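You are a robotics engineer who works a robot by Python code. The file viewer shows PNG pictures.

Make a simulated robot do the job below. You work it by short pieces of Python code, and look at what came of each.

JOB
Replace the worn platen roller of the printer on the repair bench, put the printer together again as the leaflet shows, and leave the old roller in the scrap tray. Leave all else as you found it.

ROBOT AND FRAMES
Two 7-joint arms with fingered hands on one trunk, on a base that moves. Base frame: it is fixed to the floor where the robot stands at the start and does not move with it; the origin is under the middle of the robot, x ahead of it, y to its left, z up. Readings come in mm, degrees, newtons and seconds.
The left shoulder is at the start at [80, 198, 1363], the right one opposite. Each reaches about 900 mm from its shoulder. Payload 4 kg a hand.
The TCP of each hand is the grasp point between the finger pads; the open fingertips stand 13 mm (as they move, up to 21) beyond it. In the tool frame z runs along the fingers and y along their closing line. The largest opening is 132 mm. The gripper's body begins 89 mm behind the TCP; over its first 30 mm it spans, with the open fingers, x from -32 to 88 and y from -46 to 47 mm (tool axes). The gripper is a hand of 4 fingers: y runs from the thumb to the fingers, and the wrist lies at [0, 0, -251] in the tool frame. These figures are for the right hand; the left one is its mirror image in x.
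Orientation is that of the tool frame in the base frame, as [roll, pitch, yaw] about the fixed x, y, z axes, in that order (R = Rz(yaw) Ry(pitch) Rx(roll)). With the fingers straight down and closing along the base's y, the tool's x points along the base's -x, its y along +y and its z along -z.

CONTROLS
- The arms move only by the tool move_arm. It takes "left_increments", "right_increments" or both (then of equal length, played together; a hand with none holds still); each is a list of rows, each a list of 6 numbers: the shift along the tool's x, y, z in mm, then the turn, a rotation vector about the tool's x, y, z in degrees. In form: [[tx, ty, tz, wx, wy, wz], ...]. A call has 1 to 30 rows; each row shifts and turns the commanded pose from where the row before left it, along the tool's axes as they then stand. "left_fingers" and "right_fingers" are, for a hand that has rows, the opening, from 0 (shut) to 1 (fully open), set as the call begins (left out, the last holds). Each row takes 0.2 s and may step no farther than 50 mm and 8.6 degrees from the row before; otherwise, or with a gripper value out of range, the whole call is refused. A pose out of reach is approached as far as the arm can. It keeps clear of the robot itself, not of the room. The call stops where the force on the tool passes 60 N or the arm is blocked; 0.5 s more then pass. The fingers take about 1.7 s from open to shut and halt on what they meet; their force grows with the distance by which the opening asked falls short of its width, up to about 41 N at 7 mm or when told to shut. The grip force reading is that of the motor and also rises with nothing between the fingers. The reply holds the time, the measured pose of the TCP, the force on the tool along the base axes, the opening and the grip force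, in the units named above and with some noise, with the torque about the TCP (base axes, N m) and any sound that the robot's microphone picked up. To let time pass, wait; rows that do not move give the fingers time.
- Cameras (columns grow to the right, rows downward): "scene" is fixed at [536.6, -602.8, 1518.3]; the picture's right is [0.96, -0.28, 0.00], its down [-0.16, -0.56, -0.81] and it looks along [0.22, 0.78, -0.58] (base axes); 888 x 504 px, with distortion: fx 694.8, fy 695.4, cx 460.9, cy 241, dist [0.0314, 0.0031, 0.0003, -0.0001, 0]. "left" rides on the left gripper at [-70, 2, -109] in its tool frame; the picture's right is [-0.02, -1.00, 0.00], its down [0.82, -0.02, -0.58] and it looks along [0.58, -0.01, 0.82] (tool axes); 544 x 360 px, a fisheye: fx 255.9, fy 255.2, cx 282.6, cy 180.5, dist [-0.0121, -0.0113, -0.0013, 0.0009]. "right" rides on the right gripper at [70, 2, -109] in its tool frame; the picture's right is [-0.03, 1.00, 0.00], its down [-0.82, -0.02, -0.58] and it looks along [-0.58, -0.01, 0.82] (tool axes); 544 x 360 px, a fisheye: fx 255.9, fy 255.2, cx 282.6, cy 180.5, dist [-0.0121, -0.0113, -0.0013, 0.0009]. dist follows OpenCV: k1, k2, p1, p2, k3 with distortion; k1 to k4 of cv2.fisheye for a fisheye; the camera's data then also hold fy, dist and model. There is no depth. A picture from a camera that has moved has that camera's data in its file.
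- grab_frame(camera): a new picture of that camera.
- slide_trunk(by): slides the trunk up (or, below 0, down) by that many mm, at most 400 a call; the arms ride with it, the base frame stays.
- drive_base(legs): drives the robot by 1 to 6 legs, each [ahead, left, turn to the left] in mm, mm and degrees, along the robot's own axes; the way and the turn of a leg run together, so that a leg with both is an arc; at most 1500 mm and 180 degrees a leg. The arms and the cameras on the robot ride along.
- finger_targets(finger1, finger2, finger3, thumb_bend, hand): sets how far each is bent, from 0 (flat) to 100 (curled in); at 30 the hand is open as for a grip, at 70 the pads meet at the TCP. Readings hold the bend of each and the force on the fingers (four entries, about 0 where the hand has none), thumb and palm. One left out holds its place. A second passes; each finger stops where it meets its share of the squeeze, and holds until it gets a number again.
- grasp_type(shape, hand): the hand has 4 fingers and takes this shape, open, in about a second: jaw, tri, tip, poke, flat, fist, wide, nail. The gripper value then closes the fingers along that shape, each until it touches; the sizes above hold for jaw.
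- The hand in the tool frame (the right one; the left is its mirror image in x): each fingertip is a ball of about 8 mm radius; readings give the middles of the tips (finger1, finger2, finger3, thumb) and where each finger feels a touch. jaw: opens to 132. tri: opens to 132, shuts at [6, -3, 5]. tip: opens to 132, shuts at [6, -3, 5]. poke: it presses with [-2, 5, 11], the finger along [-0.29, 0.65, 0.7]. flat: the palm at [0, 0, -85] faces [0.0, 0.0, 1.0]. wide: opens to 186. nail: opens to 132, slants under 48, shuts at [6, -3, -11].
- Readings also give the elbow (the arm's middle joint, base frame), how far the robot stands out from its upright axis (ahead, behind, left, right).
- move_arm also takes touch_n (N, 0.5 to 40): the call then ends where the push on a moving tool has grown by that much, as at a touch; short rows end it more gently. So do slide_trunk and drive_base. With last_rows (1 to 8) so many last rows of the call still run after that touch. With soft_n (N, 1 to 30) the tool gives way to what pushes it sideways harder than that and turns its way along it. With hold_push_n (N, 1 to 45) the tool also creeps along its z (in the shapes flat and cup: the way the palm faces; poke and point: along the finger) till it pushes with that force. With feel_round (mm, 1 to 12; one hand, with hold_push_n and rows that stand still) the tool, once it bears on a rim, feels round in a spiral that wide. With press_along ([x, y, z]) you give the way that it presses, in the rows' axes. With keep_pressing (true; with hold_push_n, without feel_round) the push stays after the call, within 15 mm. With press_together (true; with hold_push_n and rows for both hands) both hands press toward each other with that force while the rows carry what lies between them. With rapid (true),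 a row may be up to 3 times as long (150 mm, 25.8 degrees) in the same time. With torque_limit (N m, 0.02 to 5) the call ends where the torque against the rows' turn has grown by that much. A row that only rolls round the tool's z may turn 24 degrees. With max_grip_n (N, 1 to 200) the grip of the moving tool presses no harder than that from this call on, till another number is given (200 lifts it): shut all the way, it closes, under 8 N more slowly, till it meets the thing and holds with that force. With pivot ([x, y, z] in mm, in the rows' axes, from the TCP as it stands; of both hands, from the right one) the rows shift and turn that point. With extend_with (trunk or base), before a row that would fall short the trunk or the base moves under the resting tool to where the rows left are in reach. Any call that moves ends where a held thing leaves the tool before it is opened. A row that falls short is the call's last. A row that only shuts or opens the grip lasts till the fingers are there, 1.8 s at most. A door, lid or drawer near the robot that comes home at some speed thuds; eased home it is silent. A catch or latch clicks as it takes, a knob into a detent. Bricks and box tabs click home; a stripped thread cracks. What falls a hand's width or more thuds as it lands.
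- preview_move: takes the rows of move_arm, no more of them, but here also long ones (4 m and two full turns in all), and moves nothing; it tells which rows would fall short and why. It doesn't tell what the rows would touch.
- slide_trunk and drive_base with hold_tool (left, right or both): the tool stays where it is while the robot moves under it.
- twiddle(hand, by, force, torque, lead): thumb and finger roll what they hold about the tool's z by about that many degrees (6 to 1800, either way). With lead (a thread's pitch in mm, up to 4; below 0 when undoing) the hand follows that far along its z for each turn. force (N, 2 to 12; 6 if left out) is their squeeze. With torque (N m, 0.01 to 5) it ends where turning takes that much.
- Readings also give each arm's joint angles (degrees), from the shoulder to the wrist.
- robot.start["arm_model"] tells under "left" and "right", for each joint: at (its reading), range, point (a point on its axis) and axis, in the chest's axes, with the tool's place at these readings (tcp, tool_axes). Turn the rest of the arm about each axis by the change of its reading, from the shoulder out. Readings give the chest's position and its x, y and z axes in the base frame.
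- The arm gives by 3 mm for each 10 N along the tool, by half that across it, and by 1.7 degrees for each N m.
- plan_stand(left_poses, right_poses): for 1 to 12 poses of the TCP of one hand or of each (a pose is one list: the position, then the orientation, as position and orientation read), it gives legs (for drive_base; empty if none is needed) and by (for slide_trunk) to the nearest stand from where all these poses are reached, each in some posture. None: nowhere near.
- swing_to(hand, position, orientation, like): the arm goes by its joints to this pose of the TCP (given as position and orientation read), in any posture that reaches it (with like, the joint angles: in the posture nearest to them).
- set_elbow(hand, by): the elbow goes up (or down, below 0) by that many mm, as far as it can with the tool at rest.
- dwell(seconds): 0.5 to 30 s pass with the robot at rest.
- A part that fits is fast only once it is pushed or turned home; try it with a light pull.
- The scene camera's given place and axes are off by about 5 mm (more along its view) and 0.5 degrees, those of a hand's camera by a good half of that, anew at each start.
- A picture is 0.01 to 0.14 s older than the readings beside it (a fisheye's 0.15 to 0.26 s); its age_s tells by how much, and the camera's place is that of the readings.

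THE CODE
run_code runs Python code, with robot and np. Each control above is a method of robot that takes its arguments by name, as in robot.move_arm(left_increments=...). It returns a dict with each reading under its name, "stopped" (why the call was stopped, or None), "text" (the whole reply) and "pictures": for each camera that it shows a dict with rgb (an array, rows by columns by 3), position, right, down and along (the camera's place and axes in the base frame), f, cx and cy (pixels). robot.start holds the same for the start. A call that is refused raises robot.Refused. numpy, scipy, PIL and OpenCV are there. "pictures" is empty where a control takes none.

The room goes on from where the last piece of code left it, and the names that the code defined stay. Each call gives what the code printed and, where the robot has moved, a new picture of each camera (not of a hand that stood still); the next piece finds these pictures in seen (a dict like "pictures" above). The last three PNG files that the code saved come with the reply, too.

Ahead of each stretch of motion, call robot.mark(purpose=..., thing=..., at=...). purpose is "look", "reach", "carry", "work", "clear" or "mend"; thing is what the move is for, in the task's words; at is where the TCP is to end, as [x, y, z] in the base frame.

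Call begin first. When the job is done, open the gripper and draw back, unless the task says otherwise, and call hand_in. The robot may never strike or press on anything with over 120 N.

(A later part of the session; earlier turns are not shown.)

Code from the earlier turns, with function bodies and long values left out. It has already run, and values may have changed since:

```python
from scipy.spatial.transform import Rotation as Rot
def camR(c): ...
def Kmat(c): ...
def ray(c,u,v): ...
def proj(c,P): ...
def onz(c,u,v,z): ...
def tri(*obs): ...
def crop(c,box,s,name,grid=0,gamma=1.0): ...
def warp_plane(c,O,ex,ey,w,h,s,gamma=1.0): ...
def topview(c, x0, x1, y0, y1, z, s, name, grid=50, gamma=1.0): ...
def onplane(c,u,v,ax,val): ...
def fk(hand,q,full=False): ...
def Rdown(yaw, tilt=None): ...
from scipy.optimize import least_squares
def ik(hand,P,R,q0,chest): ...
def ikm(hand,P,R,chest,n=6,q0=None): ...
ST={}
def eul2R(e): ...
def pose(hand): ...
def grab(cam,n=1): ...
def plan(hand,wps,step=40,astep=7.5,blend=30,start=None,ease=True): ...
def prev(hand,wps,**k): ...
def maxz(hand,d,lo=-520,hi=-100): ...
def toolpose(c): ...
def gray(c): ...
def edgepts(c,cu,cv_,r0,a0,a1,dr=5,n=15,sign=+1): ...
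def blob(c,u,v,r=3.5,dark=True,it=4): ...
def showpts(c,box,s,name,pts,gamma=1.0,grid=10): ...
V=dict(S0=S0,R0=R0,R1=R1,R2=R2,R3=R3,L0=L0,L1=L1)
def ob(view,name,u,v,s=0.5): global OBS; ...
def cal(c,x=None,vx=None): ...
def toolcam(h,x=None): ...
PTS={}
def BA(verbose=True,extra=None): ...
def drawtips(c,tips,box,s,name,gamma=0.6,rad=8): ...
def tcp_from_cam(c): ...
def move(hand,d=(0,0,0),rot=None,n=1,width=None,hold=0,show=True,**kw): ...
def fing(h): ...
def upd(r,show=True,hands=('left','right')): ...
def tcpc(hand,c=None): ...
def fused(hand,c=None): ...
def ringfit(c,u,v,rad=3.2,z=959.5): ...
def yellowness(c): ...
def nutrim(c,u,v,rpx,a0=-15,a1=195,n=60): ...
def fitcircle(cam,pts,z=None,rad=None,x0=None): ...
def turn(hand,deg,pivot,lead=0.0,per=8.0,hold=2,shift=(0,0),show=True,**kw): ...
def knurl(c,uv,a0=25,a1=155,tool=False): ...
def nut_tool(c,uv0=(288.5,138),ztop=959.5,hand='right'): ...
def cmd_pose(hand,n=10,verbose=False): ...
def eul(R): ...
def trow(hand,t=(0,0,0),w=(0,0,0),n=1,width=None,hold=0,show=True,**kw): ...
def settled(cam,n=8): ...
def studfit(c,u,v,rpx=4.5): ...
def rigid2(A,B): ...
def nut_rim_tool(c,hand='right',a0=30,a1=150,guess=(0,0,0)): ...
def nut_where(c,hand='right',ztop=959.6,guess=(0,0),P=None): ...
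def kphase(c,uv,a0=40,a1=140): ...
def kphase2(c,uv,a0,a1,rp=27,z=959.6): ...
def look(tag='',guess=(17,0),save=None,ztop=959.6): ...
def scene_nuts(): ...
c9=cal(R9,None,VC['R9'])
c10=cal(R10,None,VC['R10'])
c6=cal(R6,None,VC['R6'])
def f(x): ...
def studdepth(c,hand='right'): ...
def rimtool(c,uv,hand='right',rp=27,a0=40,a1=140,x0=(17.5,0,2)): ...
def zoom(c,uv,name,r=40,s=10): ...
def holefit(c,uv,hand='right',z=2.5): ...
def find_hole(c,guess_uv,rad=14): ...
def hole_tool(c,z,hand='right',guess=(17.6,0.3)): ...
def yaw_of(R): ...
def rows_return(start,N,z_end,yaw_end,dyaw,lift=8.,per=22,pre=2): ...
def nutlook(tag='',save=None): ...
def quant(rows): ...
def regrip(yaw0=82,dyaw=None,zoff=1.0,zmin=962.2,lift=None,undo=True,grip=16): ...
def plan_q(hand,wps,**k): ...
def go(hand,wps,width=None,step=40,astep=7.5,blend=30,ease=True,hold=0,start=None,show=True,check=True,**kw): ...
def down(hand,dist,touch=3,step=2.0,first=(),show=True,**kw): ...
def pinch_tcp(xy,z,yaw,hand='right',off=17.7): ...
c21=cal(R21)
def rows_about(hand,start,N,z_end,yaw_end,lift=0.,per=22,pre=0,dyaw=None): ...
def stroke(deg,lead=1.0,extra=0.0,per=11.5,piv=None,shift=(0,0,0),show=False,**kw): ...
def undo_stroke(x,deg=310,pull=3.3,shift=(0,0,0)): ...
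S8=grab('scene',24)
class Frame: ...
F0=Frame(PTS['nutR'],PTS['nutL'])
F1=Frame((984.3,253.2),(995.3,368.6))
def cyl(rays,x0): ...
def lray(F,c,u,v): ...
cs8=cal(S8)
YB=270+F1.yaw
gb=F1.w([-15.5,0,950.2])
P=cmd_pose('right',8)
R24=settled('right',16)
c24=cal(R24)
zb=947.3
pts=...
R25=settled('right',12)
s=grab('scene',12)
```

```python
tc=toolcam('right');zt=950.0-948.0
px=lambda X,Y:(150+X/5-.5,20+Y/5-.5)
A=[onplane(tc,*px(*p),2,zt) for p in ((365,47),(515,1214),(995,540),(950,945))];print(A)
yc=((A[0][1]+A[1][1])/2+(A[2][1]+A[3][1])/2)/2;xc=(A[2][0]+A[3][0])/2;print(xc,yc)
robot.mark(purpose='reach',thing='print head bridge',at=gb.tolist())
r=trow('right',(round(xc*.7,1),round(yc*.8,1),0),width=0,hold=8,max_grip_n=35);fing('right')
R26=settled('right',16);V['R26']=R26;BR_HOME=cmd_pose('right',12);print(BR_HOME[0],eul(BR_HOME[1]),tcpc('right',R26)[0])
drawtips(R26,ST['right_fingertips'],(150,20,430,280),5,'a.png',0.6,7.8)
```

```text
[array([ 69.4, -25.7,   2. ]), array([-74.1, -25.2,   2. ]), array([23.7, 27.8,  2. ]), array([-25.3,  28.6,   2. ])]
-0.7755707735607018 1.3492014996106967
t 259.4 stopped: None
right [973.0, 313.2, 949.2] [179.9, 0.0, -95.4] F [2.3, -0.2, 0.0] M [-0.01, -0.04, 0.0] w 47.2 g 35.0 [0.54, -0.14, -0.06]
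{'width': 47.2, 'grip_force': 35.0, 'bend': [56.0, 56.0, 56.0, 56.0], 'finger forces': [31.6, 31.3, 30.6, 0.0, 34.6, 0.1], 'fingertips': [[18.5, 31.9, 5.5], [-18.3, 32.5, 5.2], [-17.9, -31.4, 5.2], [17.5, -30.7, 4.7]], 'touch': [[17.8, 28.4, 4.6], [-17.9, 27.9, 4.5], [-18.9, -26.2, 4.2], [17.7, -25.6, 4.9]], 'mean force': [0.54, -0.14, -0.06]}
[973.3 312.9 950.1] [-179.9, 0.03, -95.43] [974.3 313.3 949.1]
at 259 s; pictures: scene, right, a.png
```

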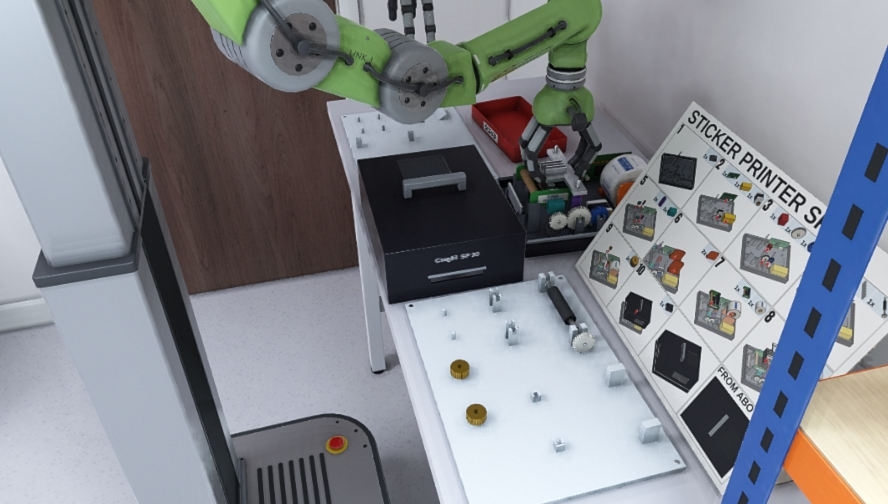

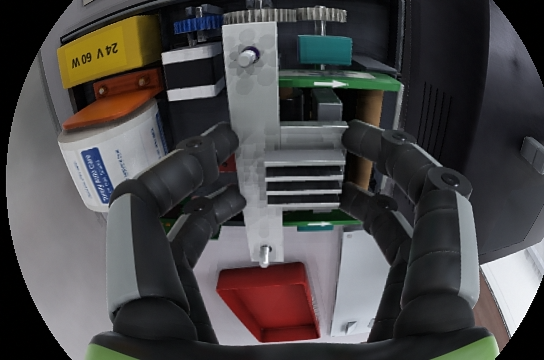

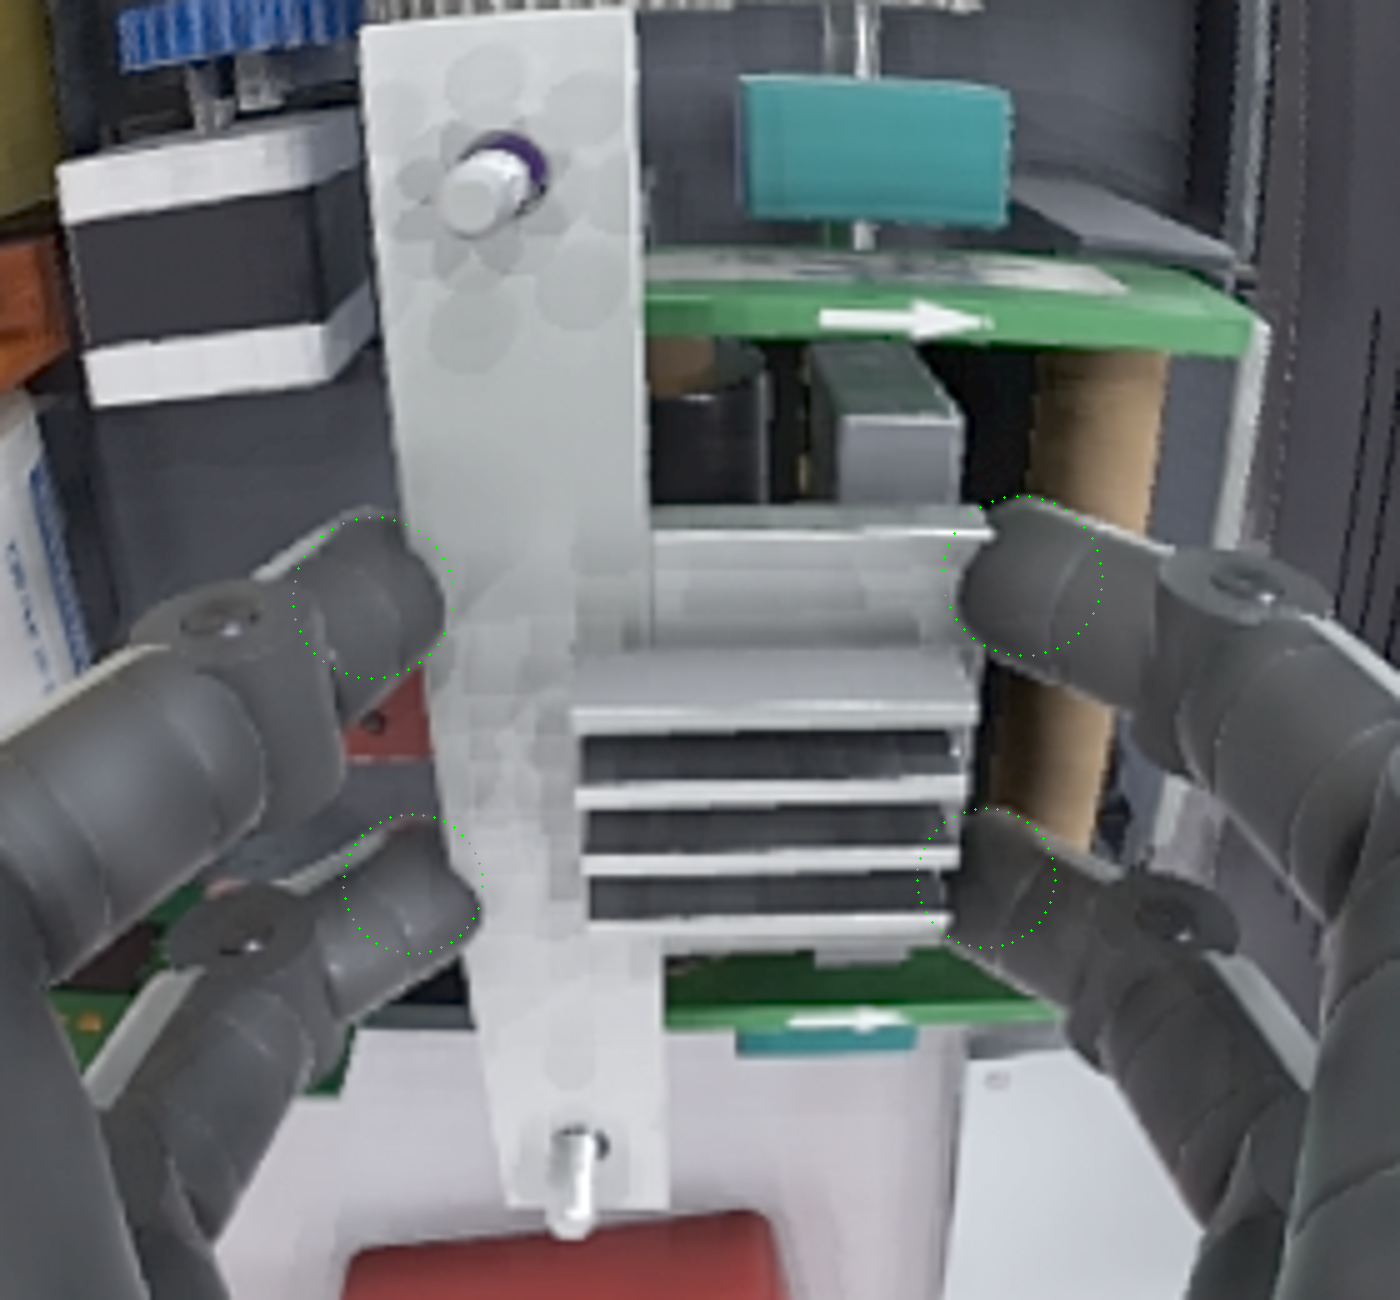

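```python
robot.mark(purpose='carry',thing='print head bridge',at=[690,-70,960])
r=upd(robot.move_arm(right_increments=[[0,0,-d,0,0,0] for d in (2,3,4,4,4)],touch_n=8),True,('right',))
assert not r['stopped']
R27=settled('right',12);V['R27']=R27;print(tcpc('right',R27)[0])
crop(R27,(150,20,430,280),5,'a.png',10,0.6)
s=grab('scene',12);crop(s,(505,120,625,245),10,'b.png',10,0.6)
```

```text
t 260.9 stopped: None
right [973.8, 313.2, 967.8] [179.9, 0.0, -95.4] F [2.6, -0.6, -1.9] M [0.0, -0.03, 0.04] w 47.2 g 35.4 
[973.  312.6 965.7]
at 261 s; pictures: scene, right, a.png, b.png
```

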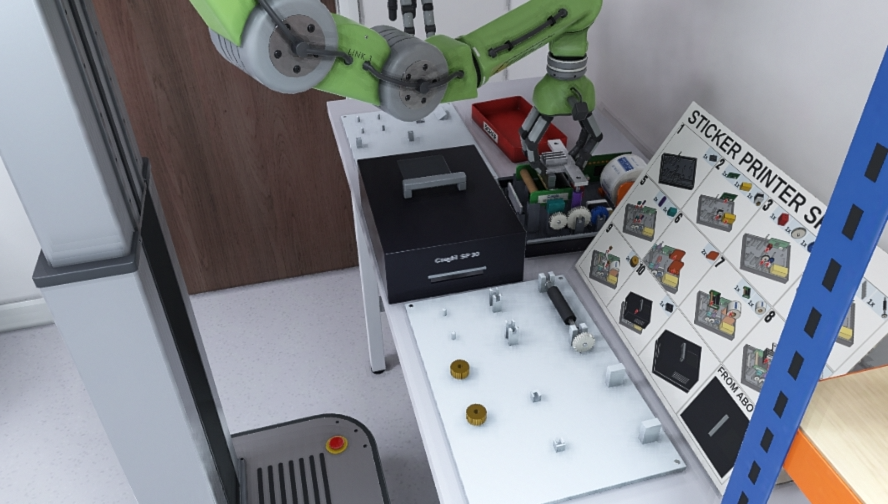

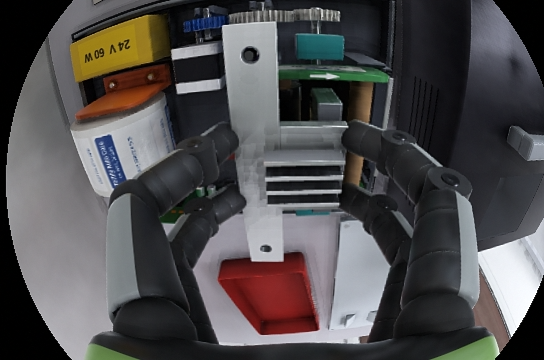

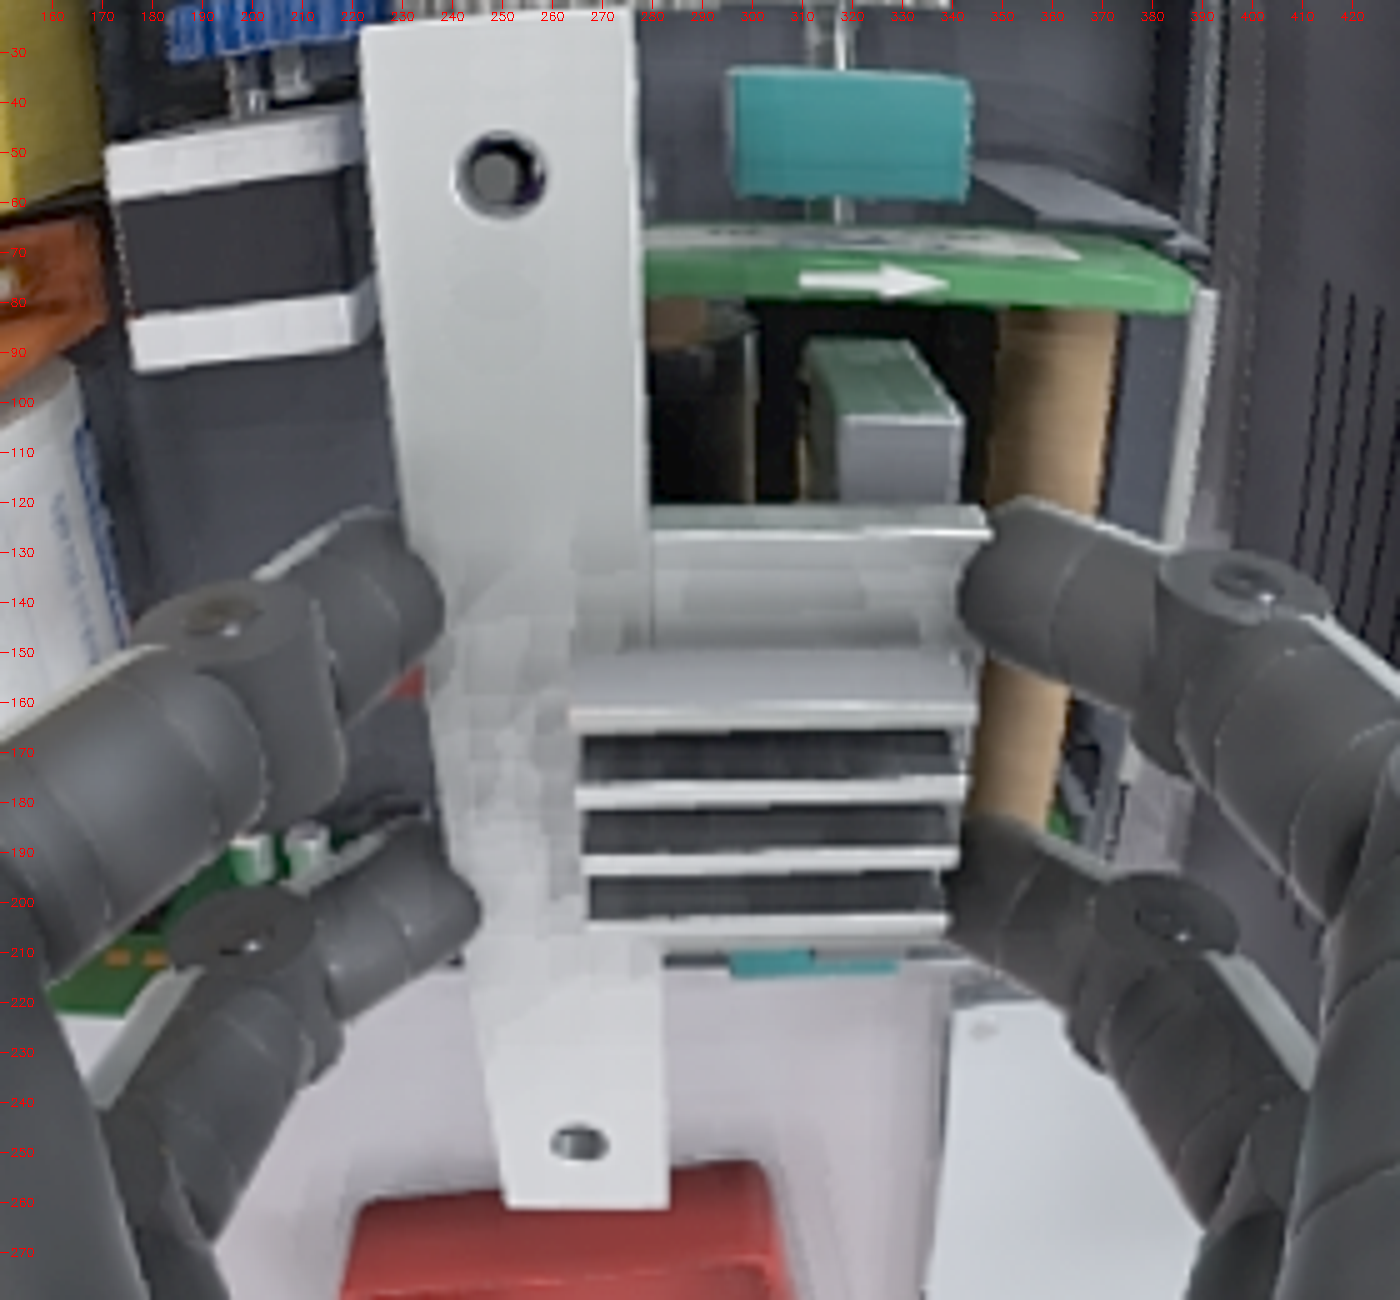

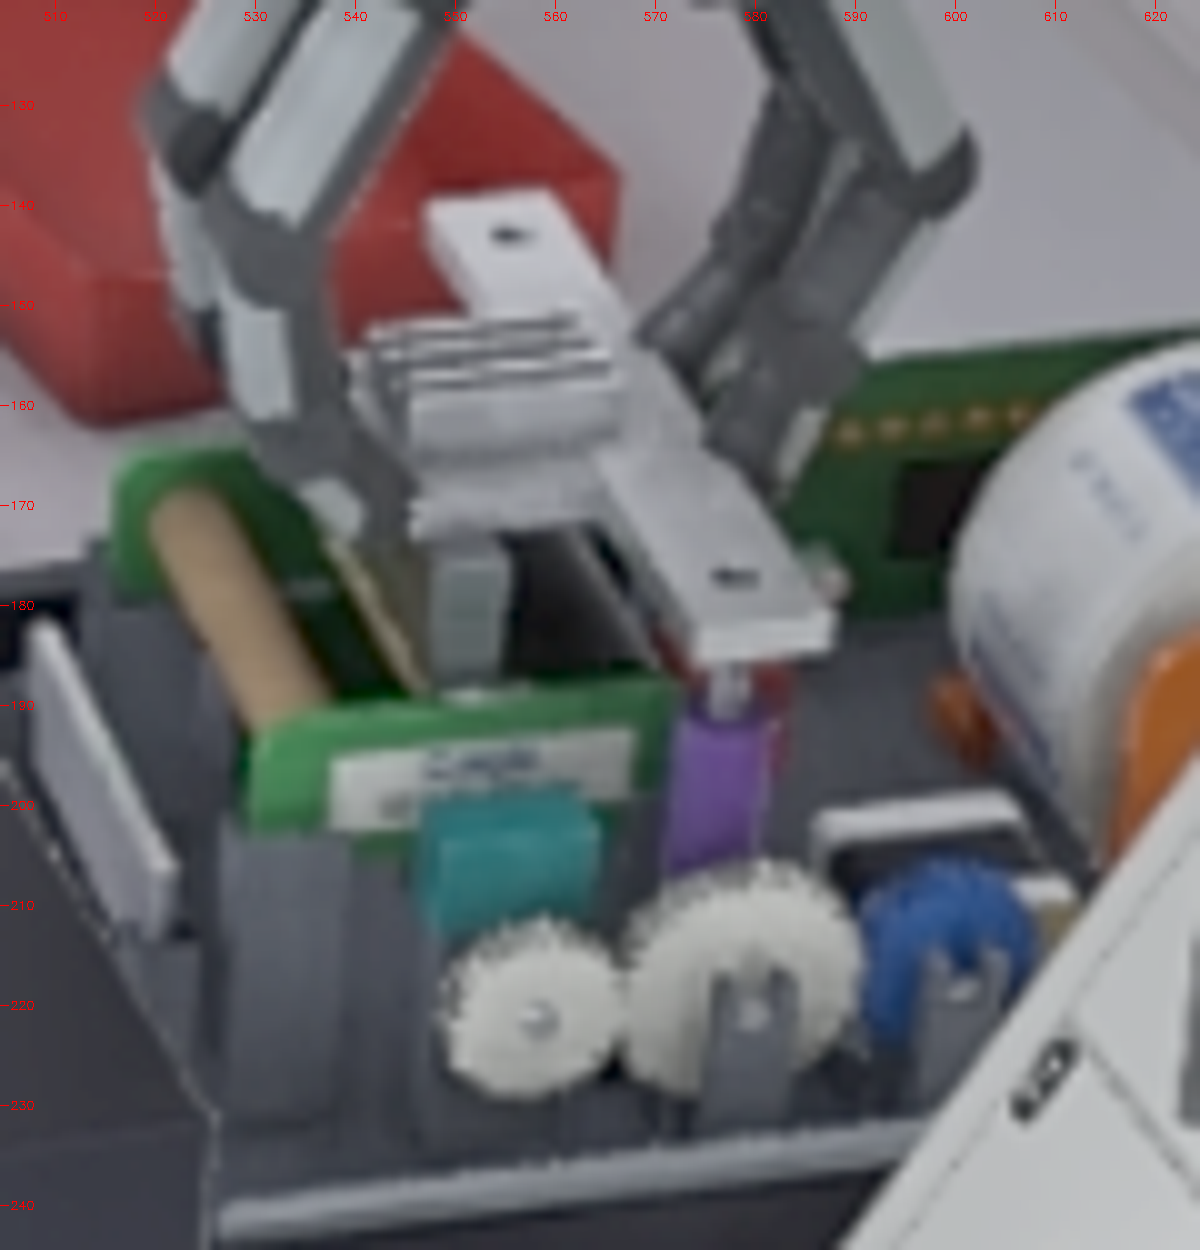

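```python
P=cmd_pose('right',8);BR_17=P
r=go('right',[(P[0]+[0,0,62],None)],step=15,start=P)
R28=settled('right',16);V['R28']=R28;S9=grab('scene',16);V['S9']=S9;BR_79=cmd_pose('right',8)
crop(R28,(150,0,430,260),5,'a.png',10,0.6);crop(S9,(505,90,625,245),9,'b.png',10,0.6)
P=BR_79
r=go('right',[([800,90,1030],None,80),([675,-75,1010],None)],start=P,step=36)
S10=grab('scene',24);V['S10']=S10;crop(S10,(495,135,625,260),11,'c.png',10,0.6)
```

```text
t 262.6 stopped: None
right [972.6, 311.6, 1029.7] [179.8, 0.0, -95.4] F [0.7, 1.0, -2.4] M [-0.01, 0.01, -0.02] w 47.2 g 35.6 
Traceback (most recent call last):
  File "code80", line 7, in <module>
    r=go('right',[([800,90,1030],None,80),([675,-75,1010],None)],start=P,step=36)
  File "code67", line 9, in go
    if 'every row is in reach' not in t: raise RuntimeError('PREVIEW: '+t)
                                         ^^^^^^^^^^^^^^^^^^^^^^^^^^^^^^^^^
RuntimeError: PREVIEW: right hand would fall short: row 14, 15, 16 (row 14: the arm would meet the robot's body; short by 20.0 mm and 0.0 degrees; no clear posture reaches the last pose from here; it does with the base 100.0 mm ahead and 0.0 to the left; it does with the tool turned by [-1.0, -15.0, 0.0] degrees about the base axes; with extend_with the robot looks for a place from which the rows are in reach)
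right fingertips at the last pose, as now bent (base frame): [[641.0, -90.0, 1005.0], [645.0, -54.0, 1005.0], [707.0, -60.0, 1005.0], [704.0, -96.0, 1005.0]]
at 263 s; pictures: scene, right, a.png, b.png
```

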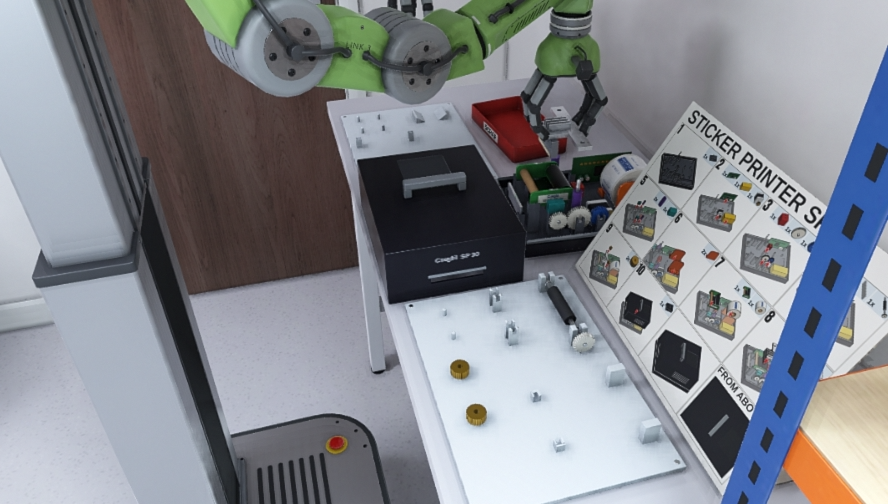

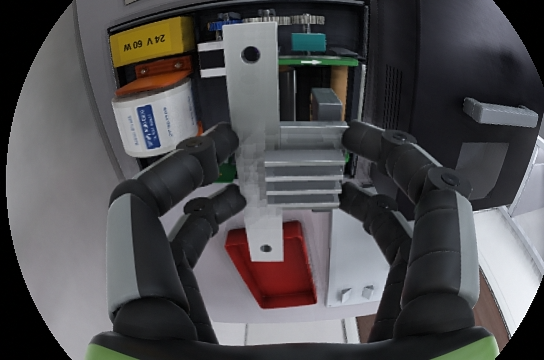

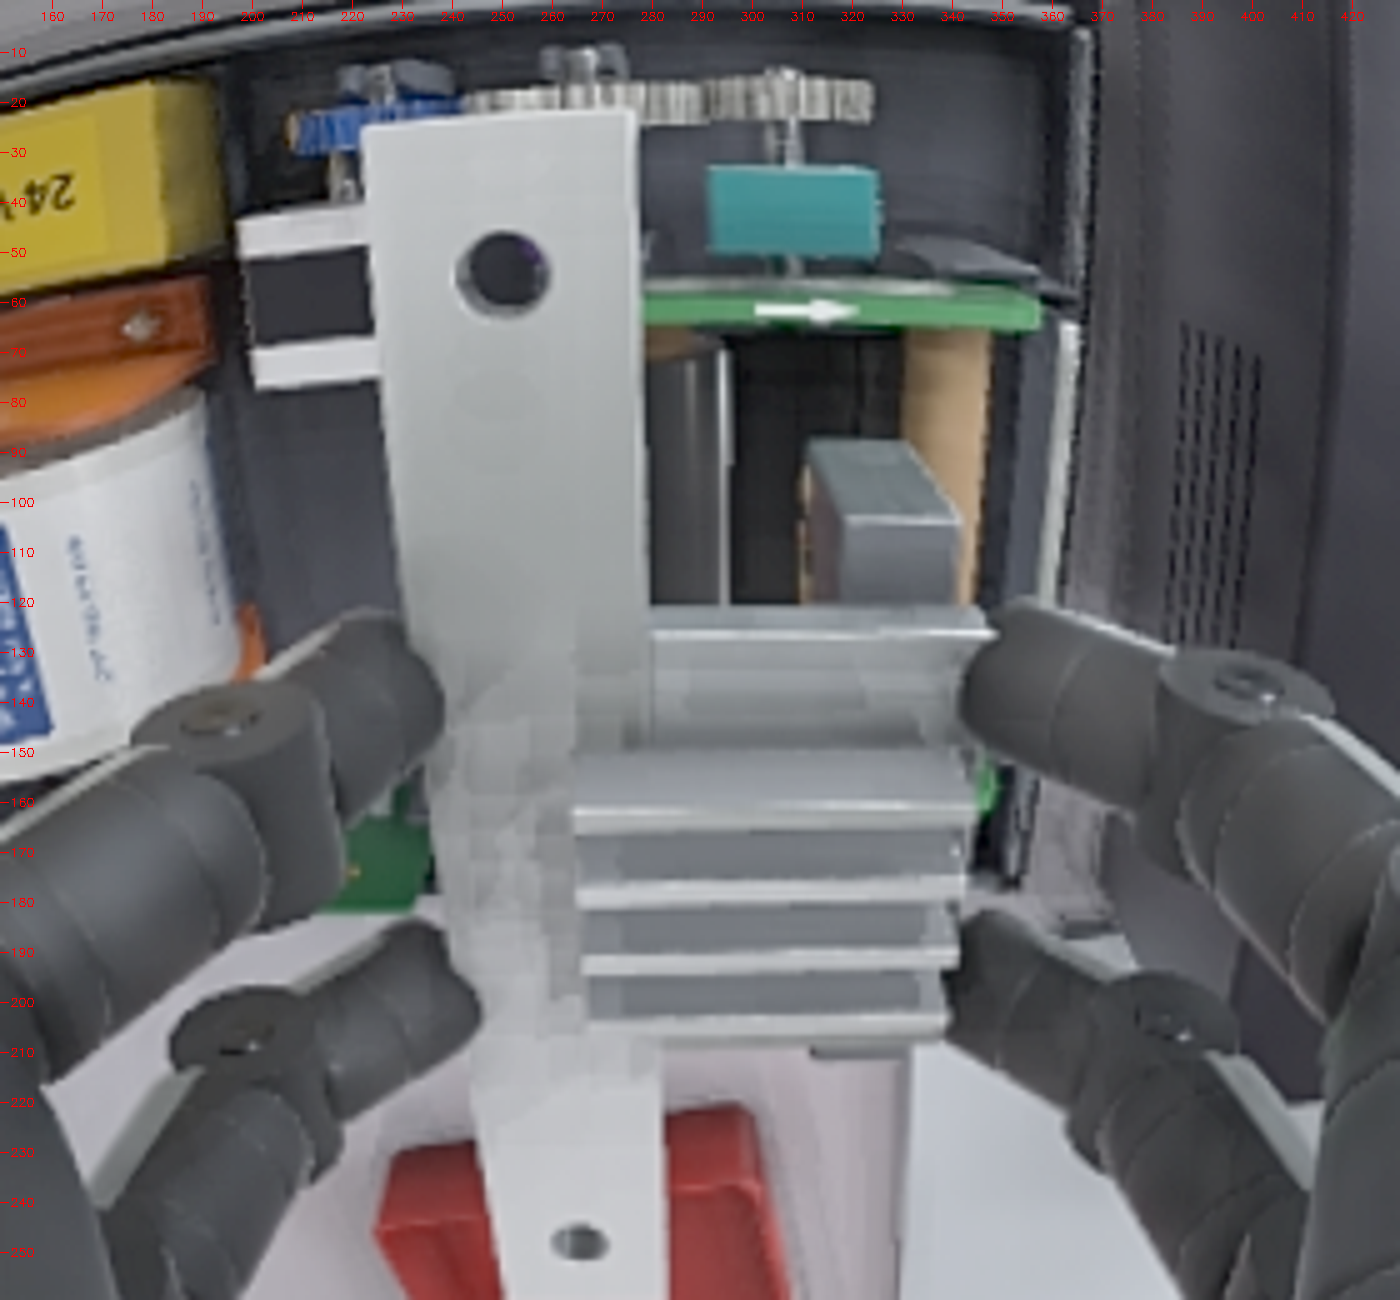

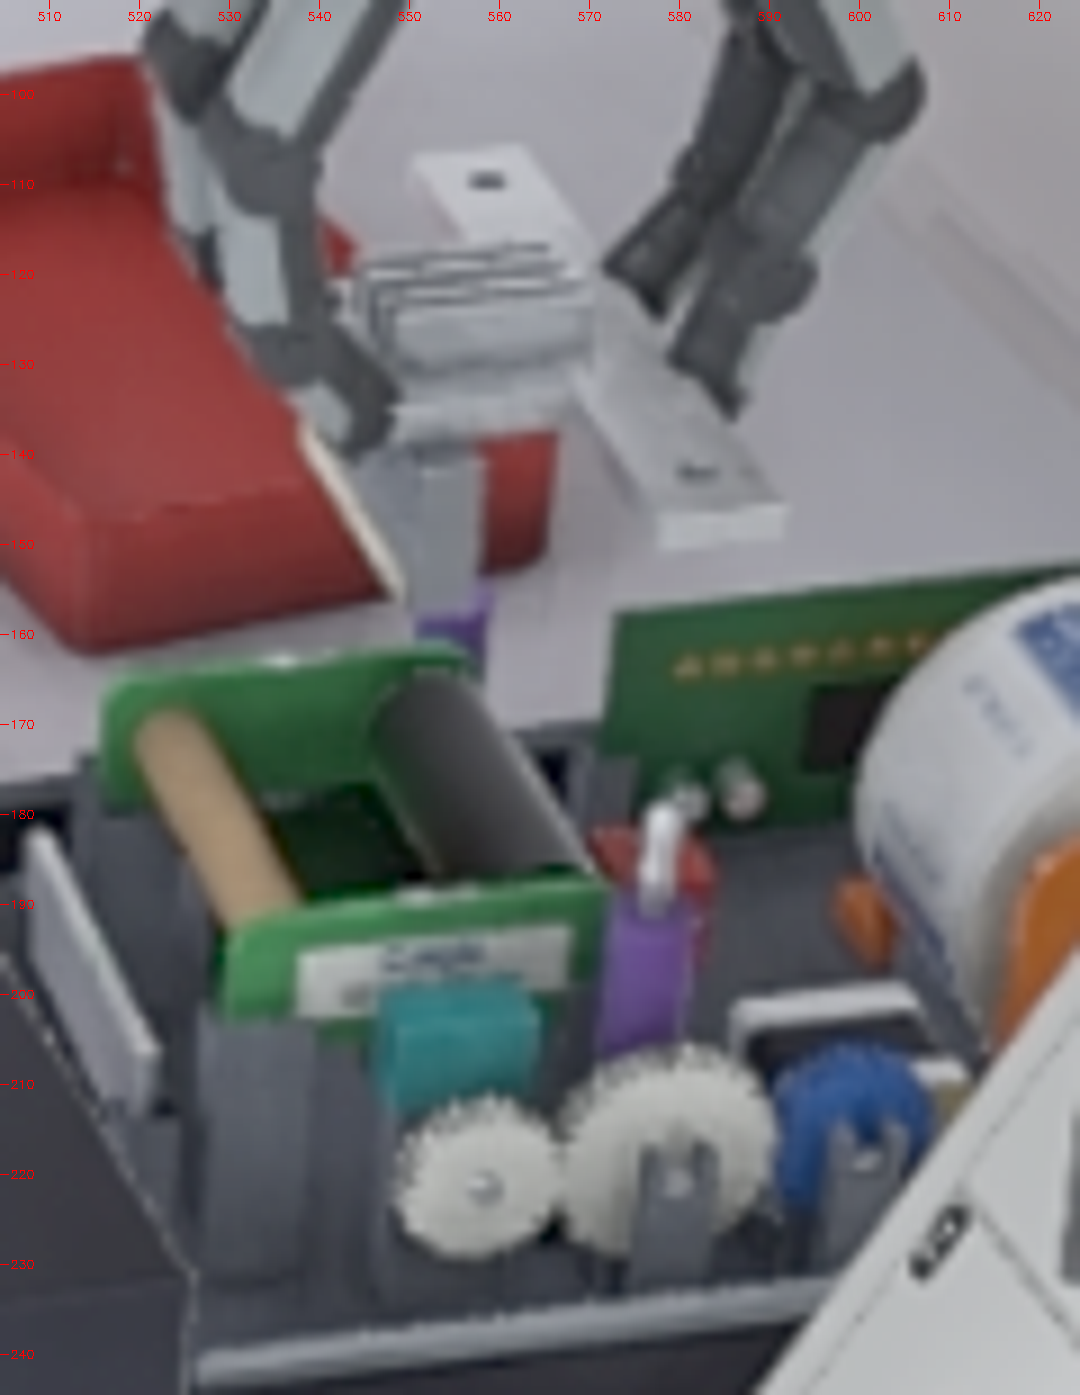

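```python
import inspect
S=grab('scene',6); Lc=grab('left',4); Rc=grab('right',4)
crop(S,(0,0,888,504),1.6,'s.png'); crop(Lc,(0,0,544,360),2,'l.png',gamma=.8); crop(Rc,(0,0,544,360),2,'r.png',gamma=.8)
for k in ['left_position','left_orientation','right_position','right_orientation','left_joint angles','right_joint angles','chest position','trunk travel left (down, up)','left_elbow','right_elbow','right_width','right_grip_force']: print(k,ST[k])
```

```text
left_position [807.6, 629.9, 1101.5]
left_orientation [180.0, -0.1, -179.9]
right_position [972.6, 311.6, 1029.7]
right_orientation [179.8, 0.0, -95.4]
left_joint angles [22.1, -38.1, 95.4, 61.1, 75.0, -164.8, 142.9]
right_joint angles [-23.1, 22.5, 35.0, 51.2, 126.3, 139.5, -25.2]
chest position [410.9, 303.2, 1433.6]
trunk travel left (down, up) [-843.0, -3.0]
left_elbow [537.3, 521.8, 1241.0]
right_elbow [693.4, 190.3, 1216.0]
right_width 47.2
right_grip_force 35.6
at 263 s; pictures: s.png, l.png, r.png
```

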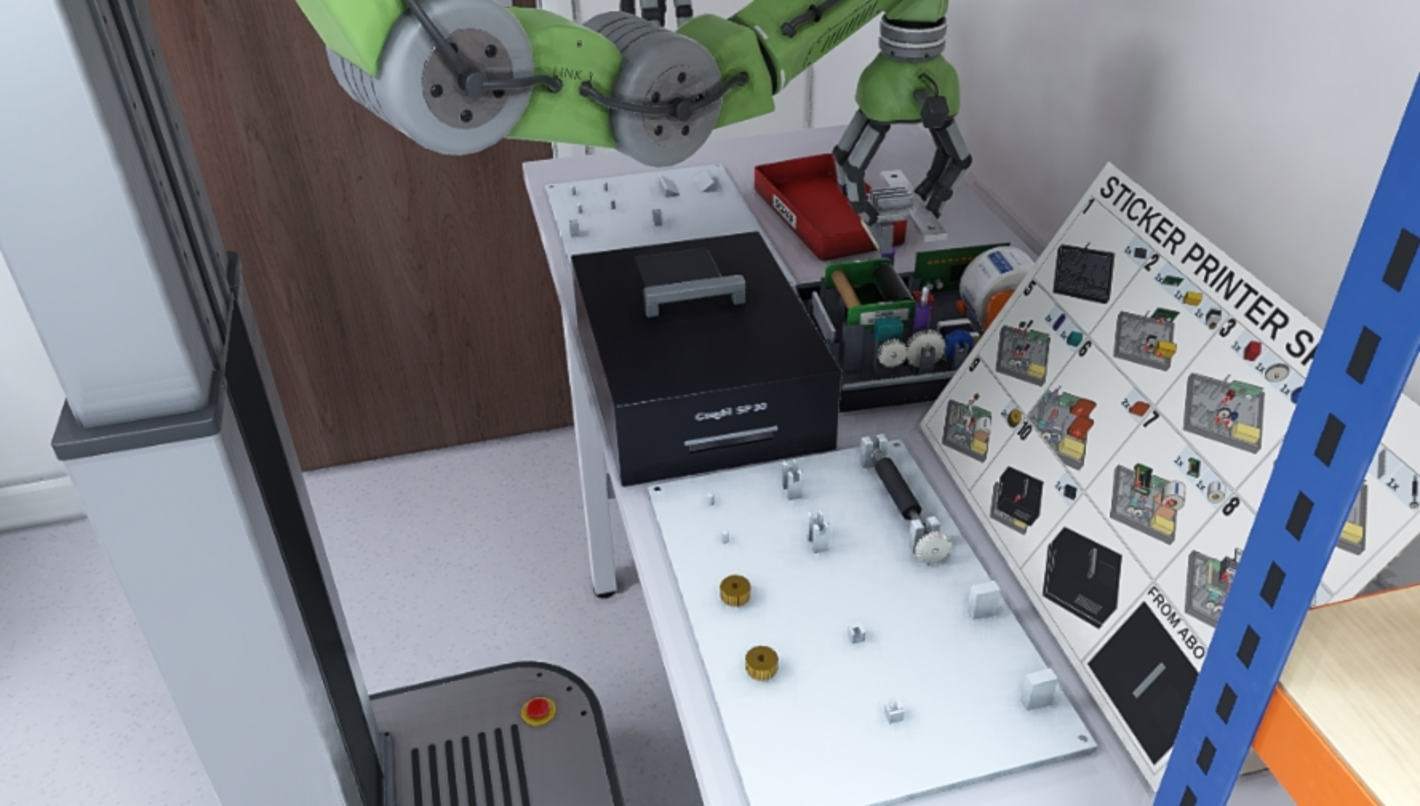

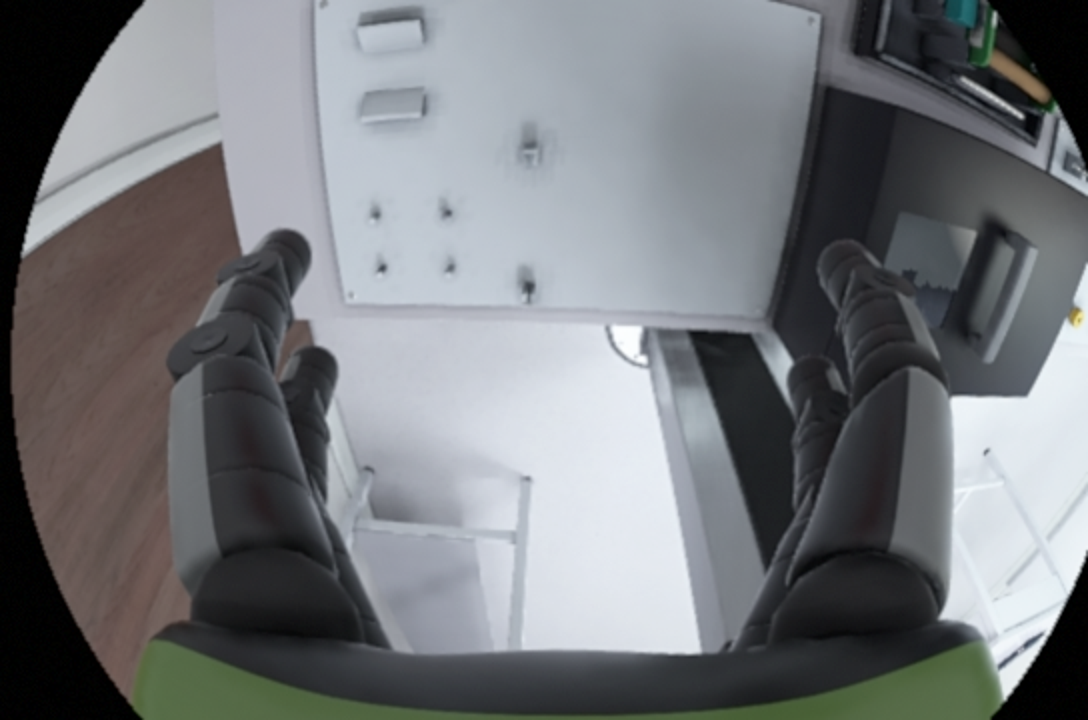

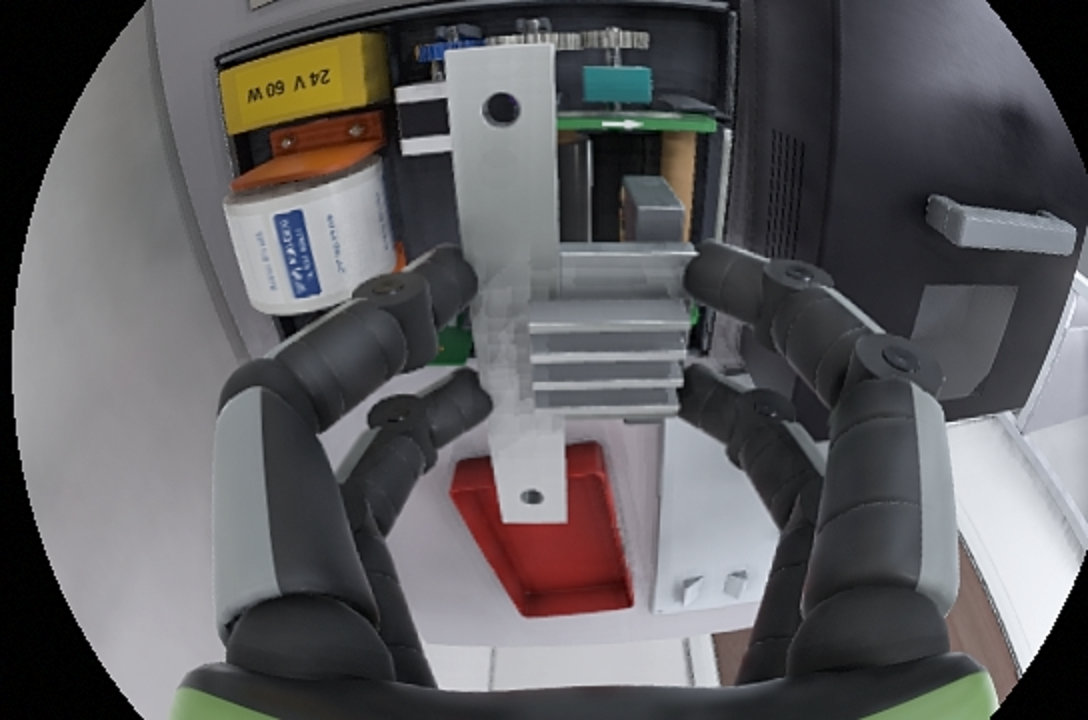

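```python
st=cmd_pose('right',8); print(st[0],yaw_of(st[1]))
for tgt in [(690,-150,1000),(660,-170,1000),(640,-200,1000),(600,-220,1000),(700,-200,980)]:
    for yw in (-95.4,-130):
        rows,poses=plan('right',[((865,290,1050),Rdown(-95.4)),((790,80,1045),Rdown((-95.4+yw)/2)),(tgt,Rdown(yw))],40,7.5,60,st,True);rows=quant(rows)
        t=robot.preview_move(right_increments=rows)['text']
        print(tgt,yw,len(rows),t[:300].replace('\n',' | '))
print(robot.start['arm_model']['right'])
```

```text
[ 973.3  312.9 1029.1] -95.40839948659892
(690, -150, 1000) -95.4 17 right hand would fall short: row 10, 11, 12, 13, 14, 15, 16, 17 (row 10: the arm would meet the robot's body; short by 19.0 mm and 0.0 degrees; another posture of the arm reaches the last pose; with extend_with the robot looks for a place from which the rows are in reach) | right fingertips at the las
(690, -150, 1000) -130 17 right hand would fall short: row 10, 11, 12, 13, 14, 15, 16, 17 (row 10: the arm would meet the robot's body; short by 19.0 mm and 1.0 degrees; another posture of the arm reaches the last pose; with extend_with the robot looks for a place from which the rows are in reach) | right fingertips at the las
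(660, -170, 1000) -95.4 18 right hand would fall short: row 10, 11, 12, 13, 14, 15, 16, 17, 18 (row 10: the arm would meet the robot's body; short by 15.0 mm and 0.0 degrees; another posture of the arm reaches the last pose; with extend_with the robot looks for a place from which the rows are in reach) | right fingertips at the
(660, -170, 1000) -130 18 right hand would fall short: row 10, 11, 12, 13, 14, 15, 16, 17, 18 (row 10: the arm would meet the robot's body; short by 15.0 mm and 1.0 degrees; another posture of the arm reaches the last pose; with extend_with the robot looks for a place from which the rows are in reach) | right fingertips at the
(640, -200, 1000) -95.4 19 right hand would fall short: row 10, 11, 12, 13, 14, 15, 16, 17, 18, 19 (row 10: the arm would meet the robot's body; short by 14.0 mm and 0.0 degrees; another posture of the arm reaches the last pose; with extend_with the robot looks for a place from which the rows are in reach) | right fingertips at
(640, -200, 1000) -130 19 right hand would fall short: row 10, 11, 12, 13, 14, 15, 16, 17, 18, 19 (row 10: the arm would meet the robot's body; short by 14.0 mm and 1.0 degrees; another posture of the arm reaches the last pose; with extend_with the robot looks for a place from which the rows are in reach) | right fingertips at
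(600, -220, 1000) -95.4 20 right hand would fall short: row 10, 11, 12, 13, 14, 15, 16, 17, 18, 19, 20 (row 10: the arm would meet the robot's body; short by 13.0 mm and 0.0 degrees; another posture of the arm reaches the last pose; with extend_with the robot looks for a place from which the rows are in reach) | right fingertip
(600, -220, 1000) -130 20 right hand would fall short: row 10, 11, 12, 13, 14, 15, 16, 17, 18, 19, 20 (row 10: the arm would meet the robot's body; short by 13.0 mm and 1.0 degrees; another posture of the arm reaches the last pose; with extend_with the robot looks for a place from which the rows are in reach) | right fingertip
(700, -200, 980) -95.4 18 right hand would fall short: row 10, 11, 12, 13, 14, 15, 16, 17, 18 (row 10: the arm would meet the robot's body; short by 25.0 mm and 0.0 degrees; another posture of the arm reaches the last pose; with extend_with the robot looks for a place from which the rows are in reach) | right fingertips at the
(700, -200, 980) -130 18 right hand would fall short: row 10, 11, 12, 13, 14, 15, 16, 17, 18 (row 10: the arm would meet the robot's body; short by 24.0 mm and 1.0 degrees; another posture of the arm reaches the last pose; with extend_with the robot looks for a place from which the rows are in reach) | right fingertips at the
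{'at': [-22.86, -38.01, 82.69, 73.4, 105.82, 163.87, 38.68], 'range': [[-107.0, 107.0], [-66.0, 124.0], [-26.0, 95.0], [2.0, 147.0], [-164.0, 164.0], [-164.0, 164.0], [-172.0, 172.0]], 'point': [[78.2, -198.2, 100.2], [78.3, -198.2, 0.1], [-16.8, -238.3, -132.3], [115.7, -182.4, -226.2], [210.7, -142.3, -211.9], [379.3, -71.3, -114.0], [379.4, -71.2, -184.0]], 'axis': [[0.0012, 0.0005, -1.0], [0.3885, -0.9215, 0.0001], [0.3885, -0.9215, 0.0001], [0.3885, -0.9215, 0.0001], [0.8124, 0.3425, 0.4719], [0.677, 0.5415, -0.4986], [0.0018, 0.0007, -1.0]], 'slides': [False, False, False, False, False, False, False], 'tcp': [379.7, -71.1, -365.3], 'tool_axes': [[-1.0, 0.0001, -0.0018], [0.0001, 1.0, 0.0007], [0.0018, 0.0007, -1.0]]}
at 263 s; pictures: scene
```

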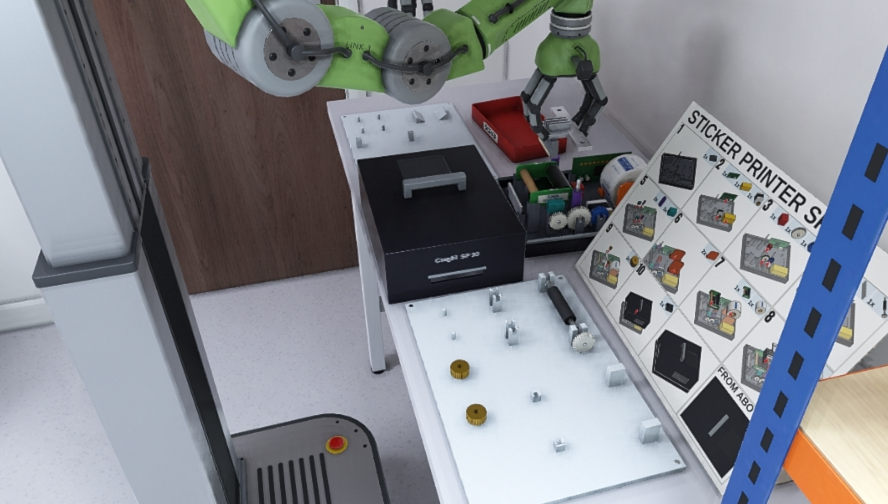

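```python
def pv(hand,wps,st,step=40,astep=7.5,blend=60,n=420):
    rows,poses=plan(hand,wps,step,astep,blend,st,True);rows=quant(rows)
    t=robot.preview_move(**{hand+'_increments':rows})['text']
    return len(rows),t[:n].replace('\n',' | ').split('fingertips at')[0]
for tgt in [(700,-150,990),(680,-220,990),(640,-260,990),(740,-200,980)]:
    for mid in [(850,60,1010),(840,40,985)]:
        print(tgt,mid,pv('right',[((875,280,1040),Rdown(-95.4)),(mid,Rdown(-110)),(tgt,Rdown(-130))],st))
```

```text
(700, -150, 990) (850, 60, 1010) (17, 'every row is in reach | right ')
(700, -150, 990) (840, 40, 985) (17, 'every row is in reach | right ')
(680, -220, 990) (850, 60, 1010) (19, 'every row is in reach | right ')
(680, -220, 990) (840, 40, 985) (19, 'every row is in reach | right ')
(640, -260, 990) (850, 60, 1010) (20, 'every row is in reach | right ')
(640, -260, 990) (840, 40, 985) (20, 'every row is in reach | right ')
(740, -200, 980) (850, 60, 1010) (18, 'every row is in reach | right ')
(740, -200, 980) (840, 40, 985) (18, 'every row is in reach | right ')
at 263 s; pictures: scene
```

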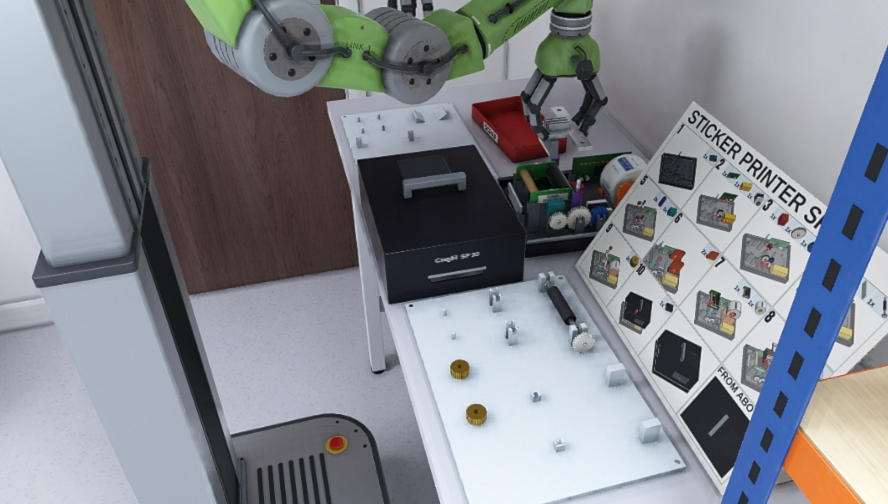

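```python
BR_ABOVE=(st[0].copy(),st[1].copy())
print(pv('right',[((875,280,1040),Rdown(-95.4)),((850,50,1010),Rdown(-95.4)),((650,-230,995),Rdown(-95.4))],st))
robot.mark(purpose='carry',thing='print-head bridge',at=[650,-230,995])
r=go('right',[((875,280,1040),st[1]),((850,50,1010),st[1]),((650,-230,995),st[1])],blend=70,start=st)
print(ST['right_joint angles'],ST['chest position'],ST['left_position'])
S=grab('scene',8);crop(S,(470,120,670,280),6,'s.png',grid=20,gamma=.8)
```

```text
(19, 'every row is in reach | right ')
t 267.5 stopped: None
right [650.0, -231.0, 995.0] [179.8, 0.1, -95.4] F [-0.2, -0.5, -2.3] M [0.0, 0.01, -0.03] w 46.9 g 35.1 
[64.1, -27.6, 74.5, 59.4, 129.5, 135.1, -109.2] [409.1, 301.5, 1432.4] [806.6, 627.3, 1102.2]
at 268 s; pictures: scene, right, s.png
```

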